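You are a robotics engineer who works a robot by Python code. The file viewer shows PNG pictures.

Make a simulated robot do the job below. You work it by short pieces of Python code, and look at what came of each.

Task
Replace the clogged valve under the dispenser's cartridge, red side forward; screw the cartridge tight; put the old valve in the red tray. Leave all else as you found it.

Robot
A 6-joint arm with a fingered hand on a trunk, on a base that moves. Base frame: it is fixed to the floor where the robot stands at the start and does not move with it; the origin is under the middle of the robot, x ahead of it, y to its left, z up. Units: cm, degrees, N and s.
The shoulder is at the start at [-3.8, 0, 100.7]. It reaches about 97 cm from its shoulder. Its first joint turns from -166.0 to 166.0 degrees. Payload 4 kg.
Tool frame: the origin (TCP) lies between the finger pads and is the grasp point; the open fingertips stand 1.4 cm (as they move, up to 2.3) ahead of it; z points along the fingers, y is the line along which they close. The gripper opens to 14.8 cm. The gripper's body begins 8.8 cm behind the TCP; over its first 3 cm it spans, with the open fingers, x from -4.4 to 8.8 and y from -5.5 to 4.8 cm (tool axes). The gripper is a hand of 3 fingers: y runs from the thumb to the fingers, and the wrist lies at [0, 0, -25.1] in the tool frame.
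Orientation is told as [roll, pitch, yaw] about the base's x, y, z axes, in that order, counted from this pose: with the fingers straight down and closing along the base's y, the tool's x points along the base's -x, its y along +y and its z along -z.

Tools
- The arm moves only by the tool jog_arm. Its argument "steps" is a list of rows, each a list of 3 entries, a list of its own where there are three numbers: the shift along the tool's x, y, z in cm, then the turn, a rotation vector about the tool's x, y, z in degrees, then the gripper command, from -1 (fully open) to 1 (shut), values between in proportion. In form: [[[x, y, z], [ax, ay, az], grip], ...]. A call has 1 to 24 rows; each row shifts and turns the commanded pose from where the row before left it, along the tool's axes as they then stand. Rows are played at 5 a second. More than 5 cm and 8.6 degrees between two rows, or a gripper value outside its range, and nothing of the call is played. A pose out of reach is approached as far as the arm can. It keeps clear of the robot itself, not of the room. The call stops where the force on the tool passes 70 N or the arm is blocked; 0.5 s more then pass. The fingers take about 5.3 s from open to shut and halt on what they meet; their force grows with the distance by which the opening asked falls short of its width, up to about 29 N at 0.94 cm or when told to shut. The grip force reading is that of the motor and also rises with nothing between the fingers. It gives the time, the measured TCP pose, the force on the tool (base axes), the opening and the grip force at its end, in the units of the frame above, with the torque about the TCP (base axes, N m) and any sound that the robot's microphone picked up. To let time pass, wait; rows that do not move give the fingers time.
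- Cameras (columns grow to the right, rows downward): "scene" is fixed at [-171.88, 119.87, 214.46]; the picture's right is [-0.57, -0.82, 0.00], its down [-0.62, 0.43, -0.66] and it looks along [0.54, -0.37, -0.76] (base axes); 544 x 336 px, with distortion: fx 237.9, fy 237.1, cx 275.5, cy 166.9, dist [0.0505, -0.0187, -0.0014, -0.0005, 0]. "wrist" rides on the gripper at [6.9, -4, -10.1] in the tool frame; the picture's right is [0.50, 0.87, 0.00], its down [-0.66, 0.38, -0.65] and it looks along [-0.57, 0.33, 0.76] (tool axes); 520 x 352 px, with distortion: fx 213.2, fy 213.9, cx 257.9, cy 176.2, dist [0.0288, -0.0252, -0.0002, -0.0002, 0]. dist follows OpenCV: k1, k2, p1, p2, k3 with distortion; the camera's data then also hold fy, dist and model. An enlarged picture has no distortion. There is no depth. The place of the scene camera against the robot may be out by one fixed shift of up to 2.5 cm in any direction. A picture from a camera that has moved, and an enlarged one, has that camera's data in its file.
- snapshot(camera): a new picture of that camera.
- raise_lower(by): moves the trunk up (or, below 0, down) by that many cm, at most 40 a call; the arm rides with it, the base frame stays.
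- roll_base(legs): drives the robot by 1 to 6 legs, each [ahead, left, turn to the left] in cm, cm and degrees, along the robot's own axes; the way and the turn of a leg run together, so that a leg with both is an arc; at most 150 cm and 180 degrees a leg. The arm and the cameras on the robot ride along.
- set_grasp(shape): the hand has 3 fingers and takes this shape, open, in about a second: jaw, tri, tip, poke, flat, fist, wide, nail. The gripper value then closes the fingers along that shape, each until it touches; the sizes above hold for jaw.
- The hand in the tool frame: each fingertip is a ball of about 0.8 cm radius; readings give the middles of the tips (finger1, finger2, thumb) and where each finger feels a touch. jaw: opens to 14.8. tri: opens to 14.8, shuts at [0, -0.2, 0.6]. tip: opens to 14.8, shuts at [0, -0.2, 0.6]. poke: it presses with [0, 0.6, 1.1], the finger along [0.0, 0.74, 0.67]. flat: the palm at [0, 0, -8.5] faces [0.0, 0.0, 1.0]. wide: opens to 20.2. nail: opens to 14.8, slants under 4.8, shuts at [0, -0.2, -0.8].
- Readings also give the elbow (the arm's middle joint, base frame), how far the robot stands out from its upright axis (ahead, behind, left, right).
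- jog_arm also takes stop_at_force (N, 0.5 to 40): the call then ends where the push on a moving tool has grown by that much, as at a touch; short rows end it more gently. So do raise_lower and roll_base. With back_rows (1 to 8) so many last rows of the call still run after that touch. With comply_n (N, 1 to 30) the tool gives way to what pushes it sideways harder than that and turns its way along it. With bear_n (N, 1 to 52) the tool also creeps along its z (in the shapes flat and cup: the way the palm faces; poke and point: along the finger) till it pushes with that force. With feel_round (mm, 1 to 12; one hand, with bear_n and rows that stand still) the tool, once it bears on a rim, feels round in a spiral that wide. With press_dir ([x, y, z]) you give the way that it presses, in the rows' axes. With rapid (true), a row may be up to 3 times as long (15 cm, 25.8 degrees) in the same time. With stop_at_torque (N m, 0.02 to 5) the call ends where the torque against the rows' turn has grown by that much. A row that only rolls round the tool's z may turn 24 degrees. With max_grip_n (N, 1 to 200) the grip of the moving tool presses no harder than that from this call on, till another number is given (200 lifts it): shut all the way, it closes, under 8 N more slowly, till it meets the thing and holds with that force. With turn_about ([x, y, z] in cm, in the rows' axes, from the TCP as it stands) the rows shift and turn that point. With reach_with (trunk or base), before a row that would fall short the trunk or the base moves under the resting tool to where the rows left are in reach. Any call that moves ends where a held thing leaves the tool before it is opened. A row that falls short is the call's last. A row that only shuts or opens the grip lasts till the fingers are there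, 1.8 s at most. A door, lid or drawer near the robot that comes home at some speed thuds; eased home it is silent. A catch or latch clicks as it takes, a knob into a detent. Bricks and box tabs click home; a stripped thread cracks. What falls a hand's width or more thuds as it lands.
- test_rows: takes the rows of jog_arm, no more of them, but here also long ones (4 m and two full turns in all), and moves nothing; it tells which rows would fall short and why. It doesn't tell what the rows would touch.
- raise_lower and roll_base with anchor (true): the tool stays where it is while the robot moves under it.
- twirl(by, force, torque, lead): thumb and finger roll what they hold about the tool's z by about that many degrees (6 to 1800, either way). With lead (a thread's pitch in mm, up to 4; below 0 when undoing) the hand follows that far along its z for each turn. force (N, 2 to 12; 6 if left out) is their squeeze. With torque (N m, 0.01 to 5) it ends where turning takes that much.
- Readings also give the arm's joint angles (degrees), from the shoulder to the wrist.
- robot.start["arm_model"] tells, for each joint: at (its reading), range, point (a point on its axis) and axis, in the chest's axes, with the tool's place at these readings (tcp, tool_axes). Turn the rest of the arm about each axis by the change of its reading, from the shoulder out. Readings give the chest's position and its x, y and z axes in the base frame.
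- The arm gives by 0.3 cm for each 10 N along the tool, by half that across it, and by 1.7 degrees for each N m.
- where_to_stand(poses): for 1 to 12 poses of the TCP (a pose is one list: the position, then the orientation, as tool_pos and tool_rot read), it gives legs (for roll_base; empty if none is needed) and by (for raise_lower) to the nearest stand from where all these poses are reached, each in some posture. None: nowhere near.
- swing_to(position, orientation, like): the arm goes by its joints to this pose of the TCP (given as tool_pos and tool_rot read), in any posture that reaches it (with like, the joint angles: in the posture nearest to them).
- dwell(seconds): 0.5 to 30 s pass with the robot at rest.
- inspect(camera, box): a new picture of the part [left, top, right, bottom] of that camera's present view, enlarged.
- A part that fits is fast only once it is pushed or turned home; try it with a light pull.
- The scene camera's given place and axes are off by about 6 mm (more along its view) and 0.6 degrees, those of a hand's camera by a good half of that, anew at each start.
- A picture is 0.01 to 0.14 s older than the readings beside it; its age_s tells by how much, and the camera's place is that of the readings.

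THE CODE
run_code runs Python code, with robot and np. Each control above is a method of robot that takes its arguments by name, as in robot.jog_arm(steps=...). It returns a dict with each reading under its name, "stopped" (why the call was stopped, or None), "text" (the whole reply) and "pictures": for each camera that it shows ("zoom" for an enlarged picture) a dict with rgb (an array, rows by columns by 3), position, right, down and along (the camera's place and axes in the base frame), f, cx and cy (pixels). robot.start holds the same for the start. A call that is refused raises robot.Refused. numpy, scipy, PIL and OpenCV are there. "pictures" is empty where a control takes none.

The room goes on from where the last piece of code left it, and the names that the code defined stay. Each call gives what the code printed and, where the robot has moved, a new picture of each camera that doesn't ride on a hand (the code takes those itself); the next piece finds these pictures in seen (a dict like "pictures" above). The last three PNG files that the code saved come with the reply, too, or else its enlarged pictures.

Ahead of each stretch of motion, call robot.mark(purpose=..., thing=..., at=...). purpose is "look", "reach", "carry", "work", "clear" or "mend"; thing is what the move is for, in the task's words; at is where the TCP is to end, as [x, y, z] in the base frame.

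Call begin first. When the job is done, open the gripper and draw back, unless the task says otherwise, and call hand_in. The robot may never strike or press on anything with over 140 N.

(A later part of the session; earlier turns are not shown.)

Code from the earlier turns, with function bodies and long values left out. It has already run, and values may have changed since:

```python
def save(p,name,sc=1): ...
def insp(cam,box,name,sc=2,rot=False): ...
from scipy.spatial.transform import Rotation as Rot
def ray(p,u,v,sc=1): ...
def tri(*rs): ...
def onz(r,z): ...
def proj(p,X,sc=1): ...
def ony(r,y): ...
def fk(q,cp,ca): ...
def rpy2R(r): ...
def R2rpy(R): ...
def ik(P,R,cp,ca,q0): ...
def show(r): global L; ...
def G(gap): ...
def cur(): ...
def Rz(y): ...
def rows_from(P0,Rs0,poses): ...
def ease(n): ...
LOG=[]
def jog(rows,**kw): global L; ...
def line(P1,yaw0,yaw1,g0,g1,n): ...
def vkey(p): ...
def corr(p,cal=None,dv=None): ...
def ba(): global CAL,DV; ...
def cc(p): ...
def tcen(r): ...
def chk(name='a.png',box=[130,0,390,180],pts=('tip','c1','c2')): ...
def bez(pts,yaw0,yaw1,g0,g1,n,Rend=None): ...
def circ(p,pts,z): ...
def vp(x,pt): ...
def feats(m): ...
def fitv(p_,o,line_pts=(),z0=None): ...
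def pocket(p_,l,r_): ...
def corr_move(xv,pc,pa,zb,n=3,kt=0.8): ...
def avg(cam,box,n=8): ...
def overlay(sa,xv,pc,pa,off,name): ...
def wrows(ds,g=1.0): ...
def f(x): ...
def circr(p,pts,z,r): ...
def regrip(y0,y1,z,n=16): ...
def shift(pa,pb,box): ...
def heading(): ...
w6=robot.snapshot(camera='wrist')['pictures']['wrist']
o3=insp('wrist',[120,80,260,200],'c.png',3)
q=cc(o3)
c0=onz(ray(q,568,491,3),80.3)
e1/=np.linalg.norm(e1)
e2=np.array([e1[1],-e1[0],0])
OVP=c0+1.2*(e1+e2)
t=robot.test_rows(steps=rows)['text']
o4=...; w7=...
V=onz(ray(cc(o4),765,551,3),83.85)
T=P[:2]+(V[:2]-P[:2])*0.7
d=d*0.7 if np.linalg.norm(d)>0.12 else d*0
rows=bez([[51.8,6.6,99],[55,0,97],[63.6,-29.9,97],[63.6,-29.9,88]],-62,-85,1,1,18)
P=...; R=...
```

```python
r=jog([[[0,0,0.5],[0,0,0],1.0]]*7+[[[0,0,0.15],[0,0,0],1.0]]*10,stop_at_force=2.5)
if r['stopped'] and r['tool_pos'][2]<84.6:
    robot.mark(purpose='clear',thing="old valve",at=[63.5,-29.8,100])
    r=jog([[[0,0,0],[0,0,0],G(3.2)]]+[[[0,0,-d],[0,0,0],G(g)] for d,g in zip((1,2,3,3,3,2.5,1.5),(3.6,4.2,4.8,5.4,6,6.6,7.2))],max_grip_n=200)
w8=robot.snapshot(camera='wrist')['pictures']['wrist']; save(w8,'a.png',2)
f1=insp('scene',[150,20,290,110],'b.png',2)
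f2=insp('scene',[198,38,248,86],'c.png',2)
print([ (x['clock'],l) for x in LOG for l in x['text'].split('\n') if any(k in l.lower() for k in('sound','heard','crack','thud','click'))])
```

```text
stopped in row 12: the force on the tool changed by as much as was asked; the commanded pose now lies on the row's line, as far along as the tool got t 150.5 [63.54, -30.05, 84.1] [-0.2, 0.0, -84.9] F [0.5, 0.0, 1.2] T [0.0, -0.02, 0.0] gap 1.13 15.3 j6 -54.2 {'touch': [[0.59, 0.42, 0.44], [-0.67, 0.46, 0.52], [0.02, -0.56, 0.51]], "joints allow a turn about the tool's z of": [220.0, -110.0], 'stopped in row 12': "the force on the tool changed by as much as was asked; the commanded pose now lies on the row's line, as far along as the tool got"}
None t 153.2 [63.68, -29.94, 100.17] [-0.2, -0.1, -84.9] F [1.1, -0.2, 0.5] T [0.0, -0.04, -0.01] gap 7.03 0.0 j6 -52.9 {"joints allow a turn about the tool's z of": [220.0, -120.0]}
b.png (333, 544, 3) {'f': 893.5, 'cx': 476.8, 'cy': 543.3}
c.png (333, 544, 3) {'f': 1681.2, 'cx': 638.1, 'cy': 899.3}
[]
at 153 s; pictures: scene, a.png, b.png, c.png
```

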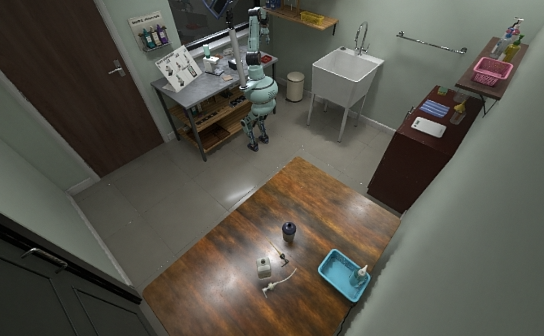

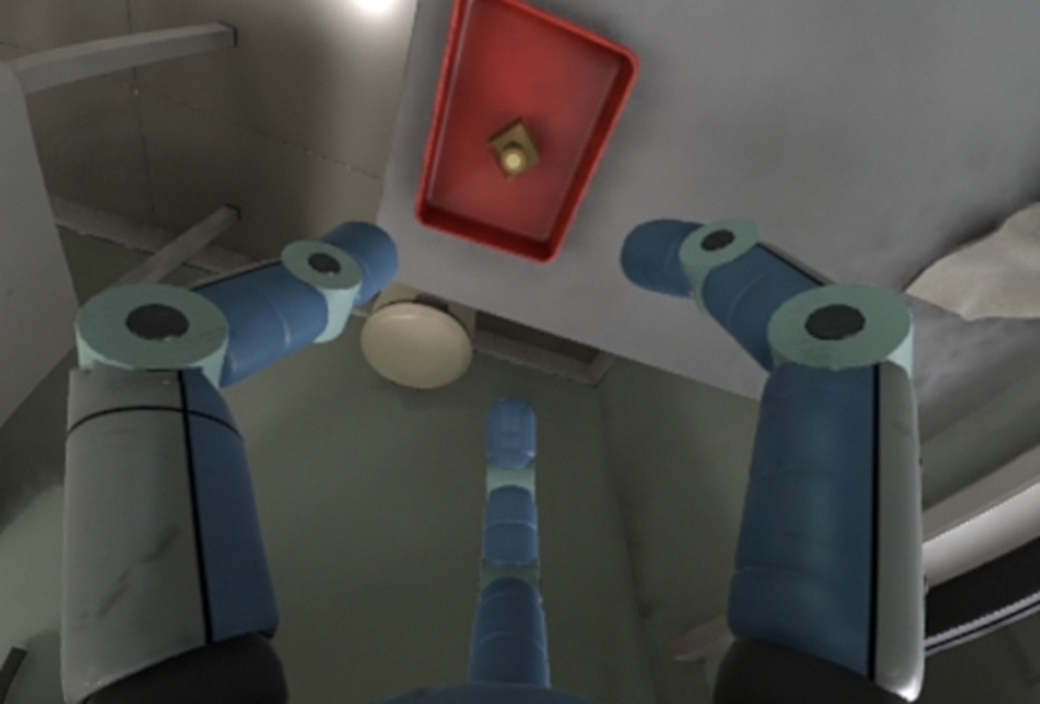

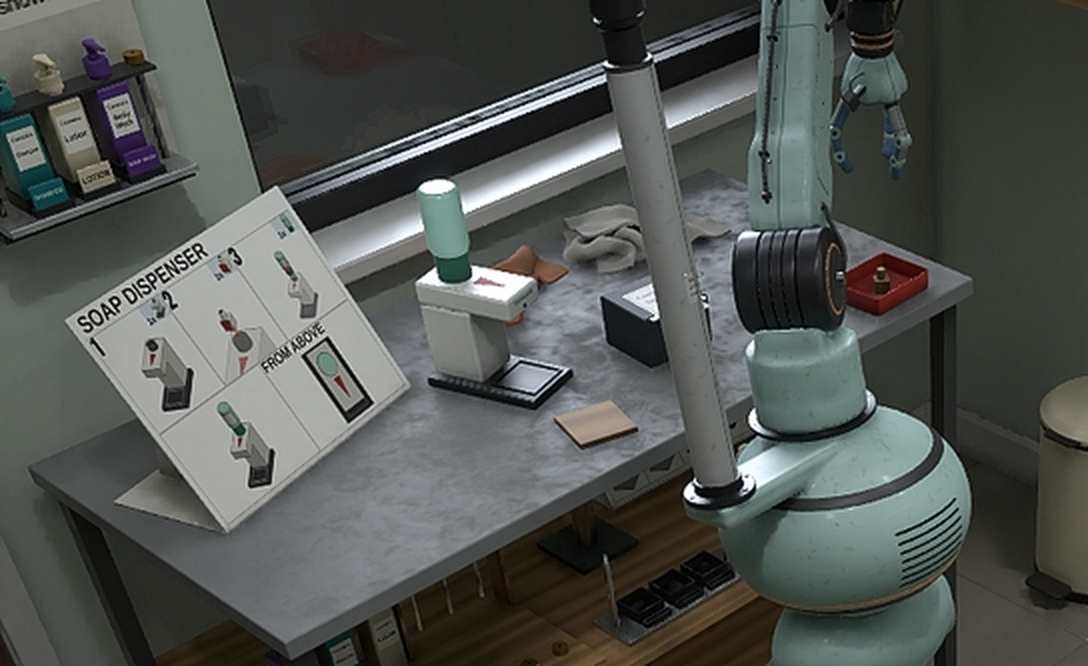

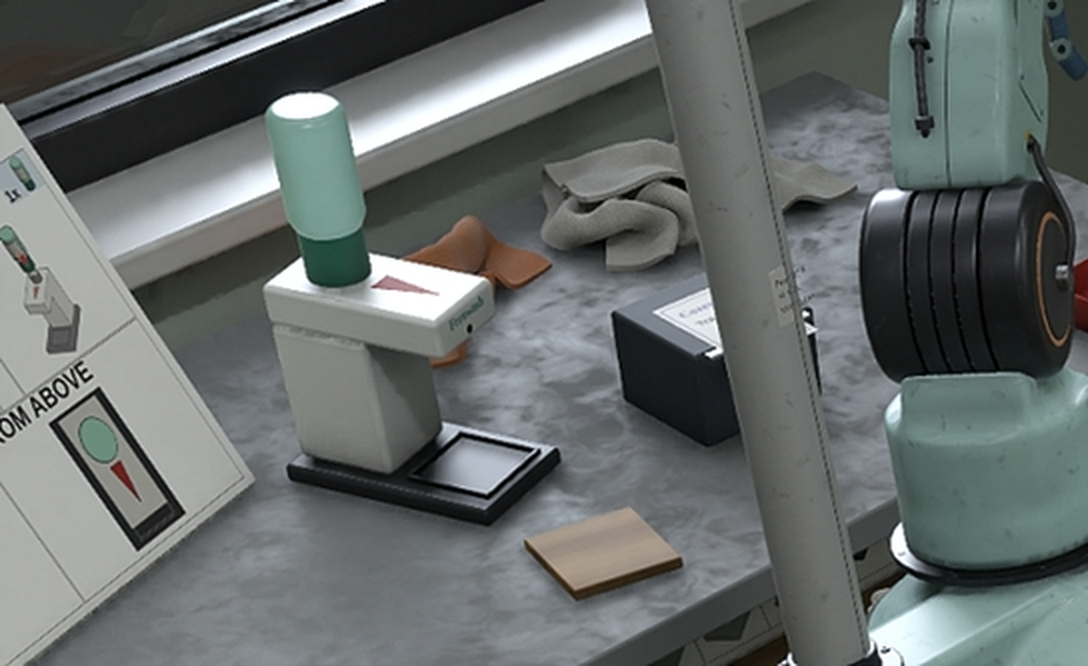

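Request:
hand_in()

```text
Handed in.
```

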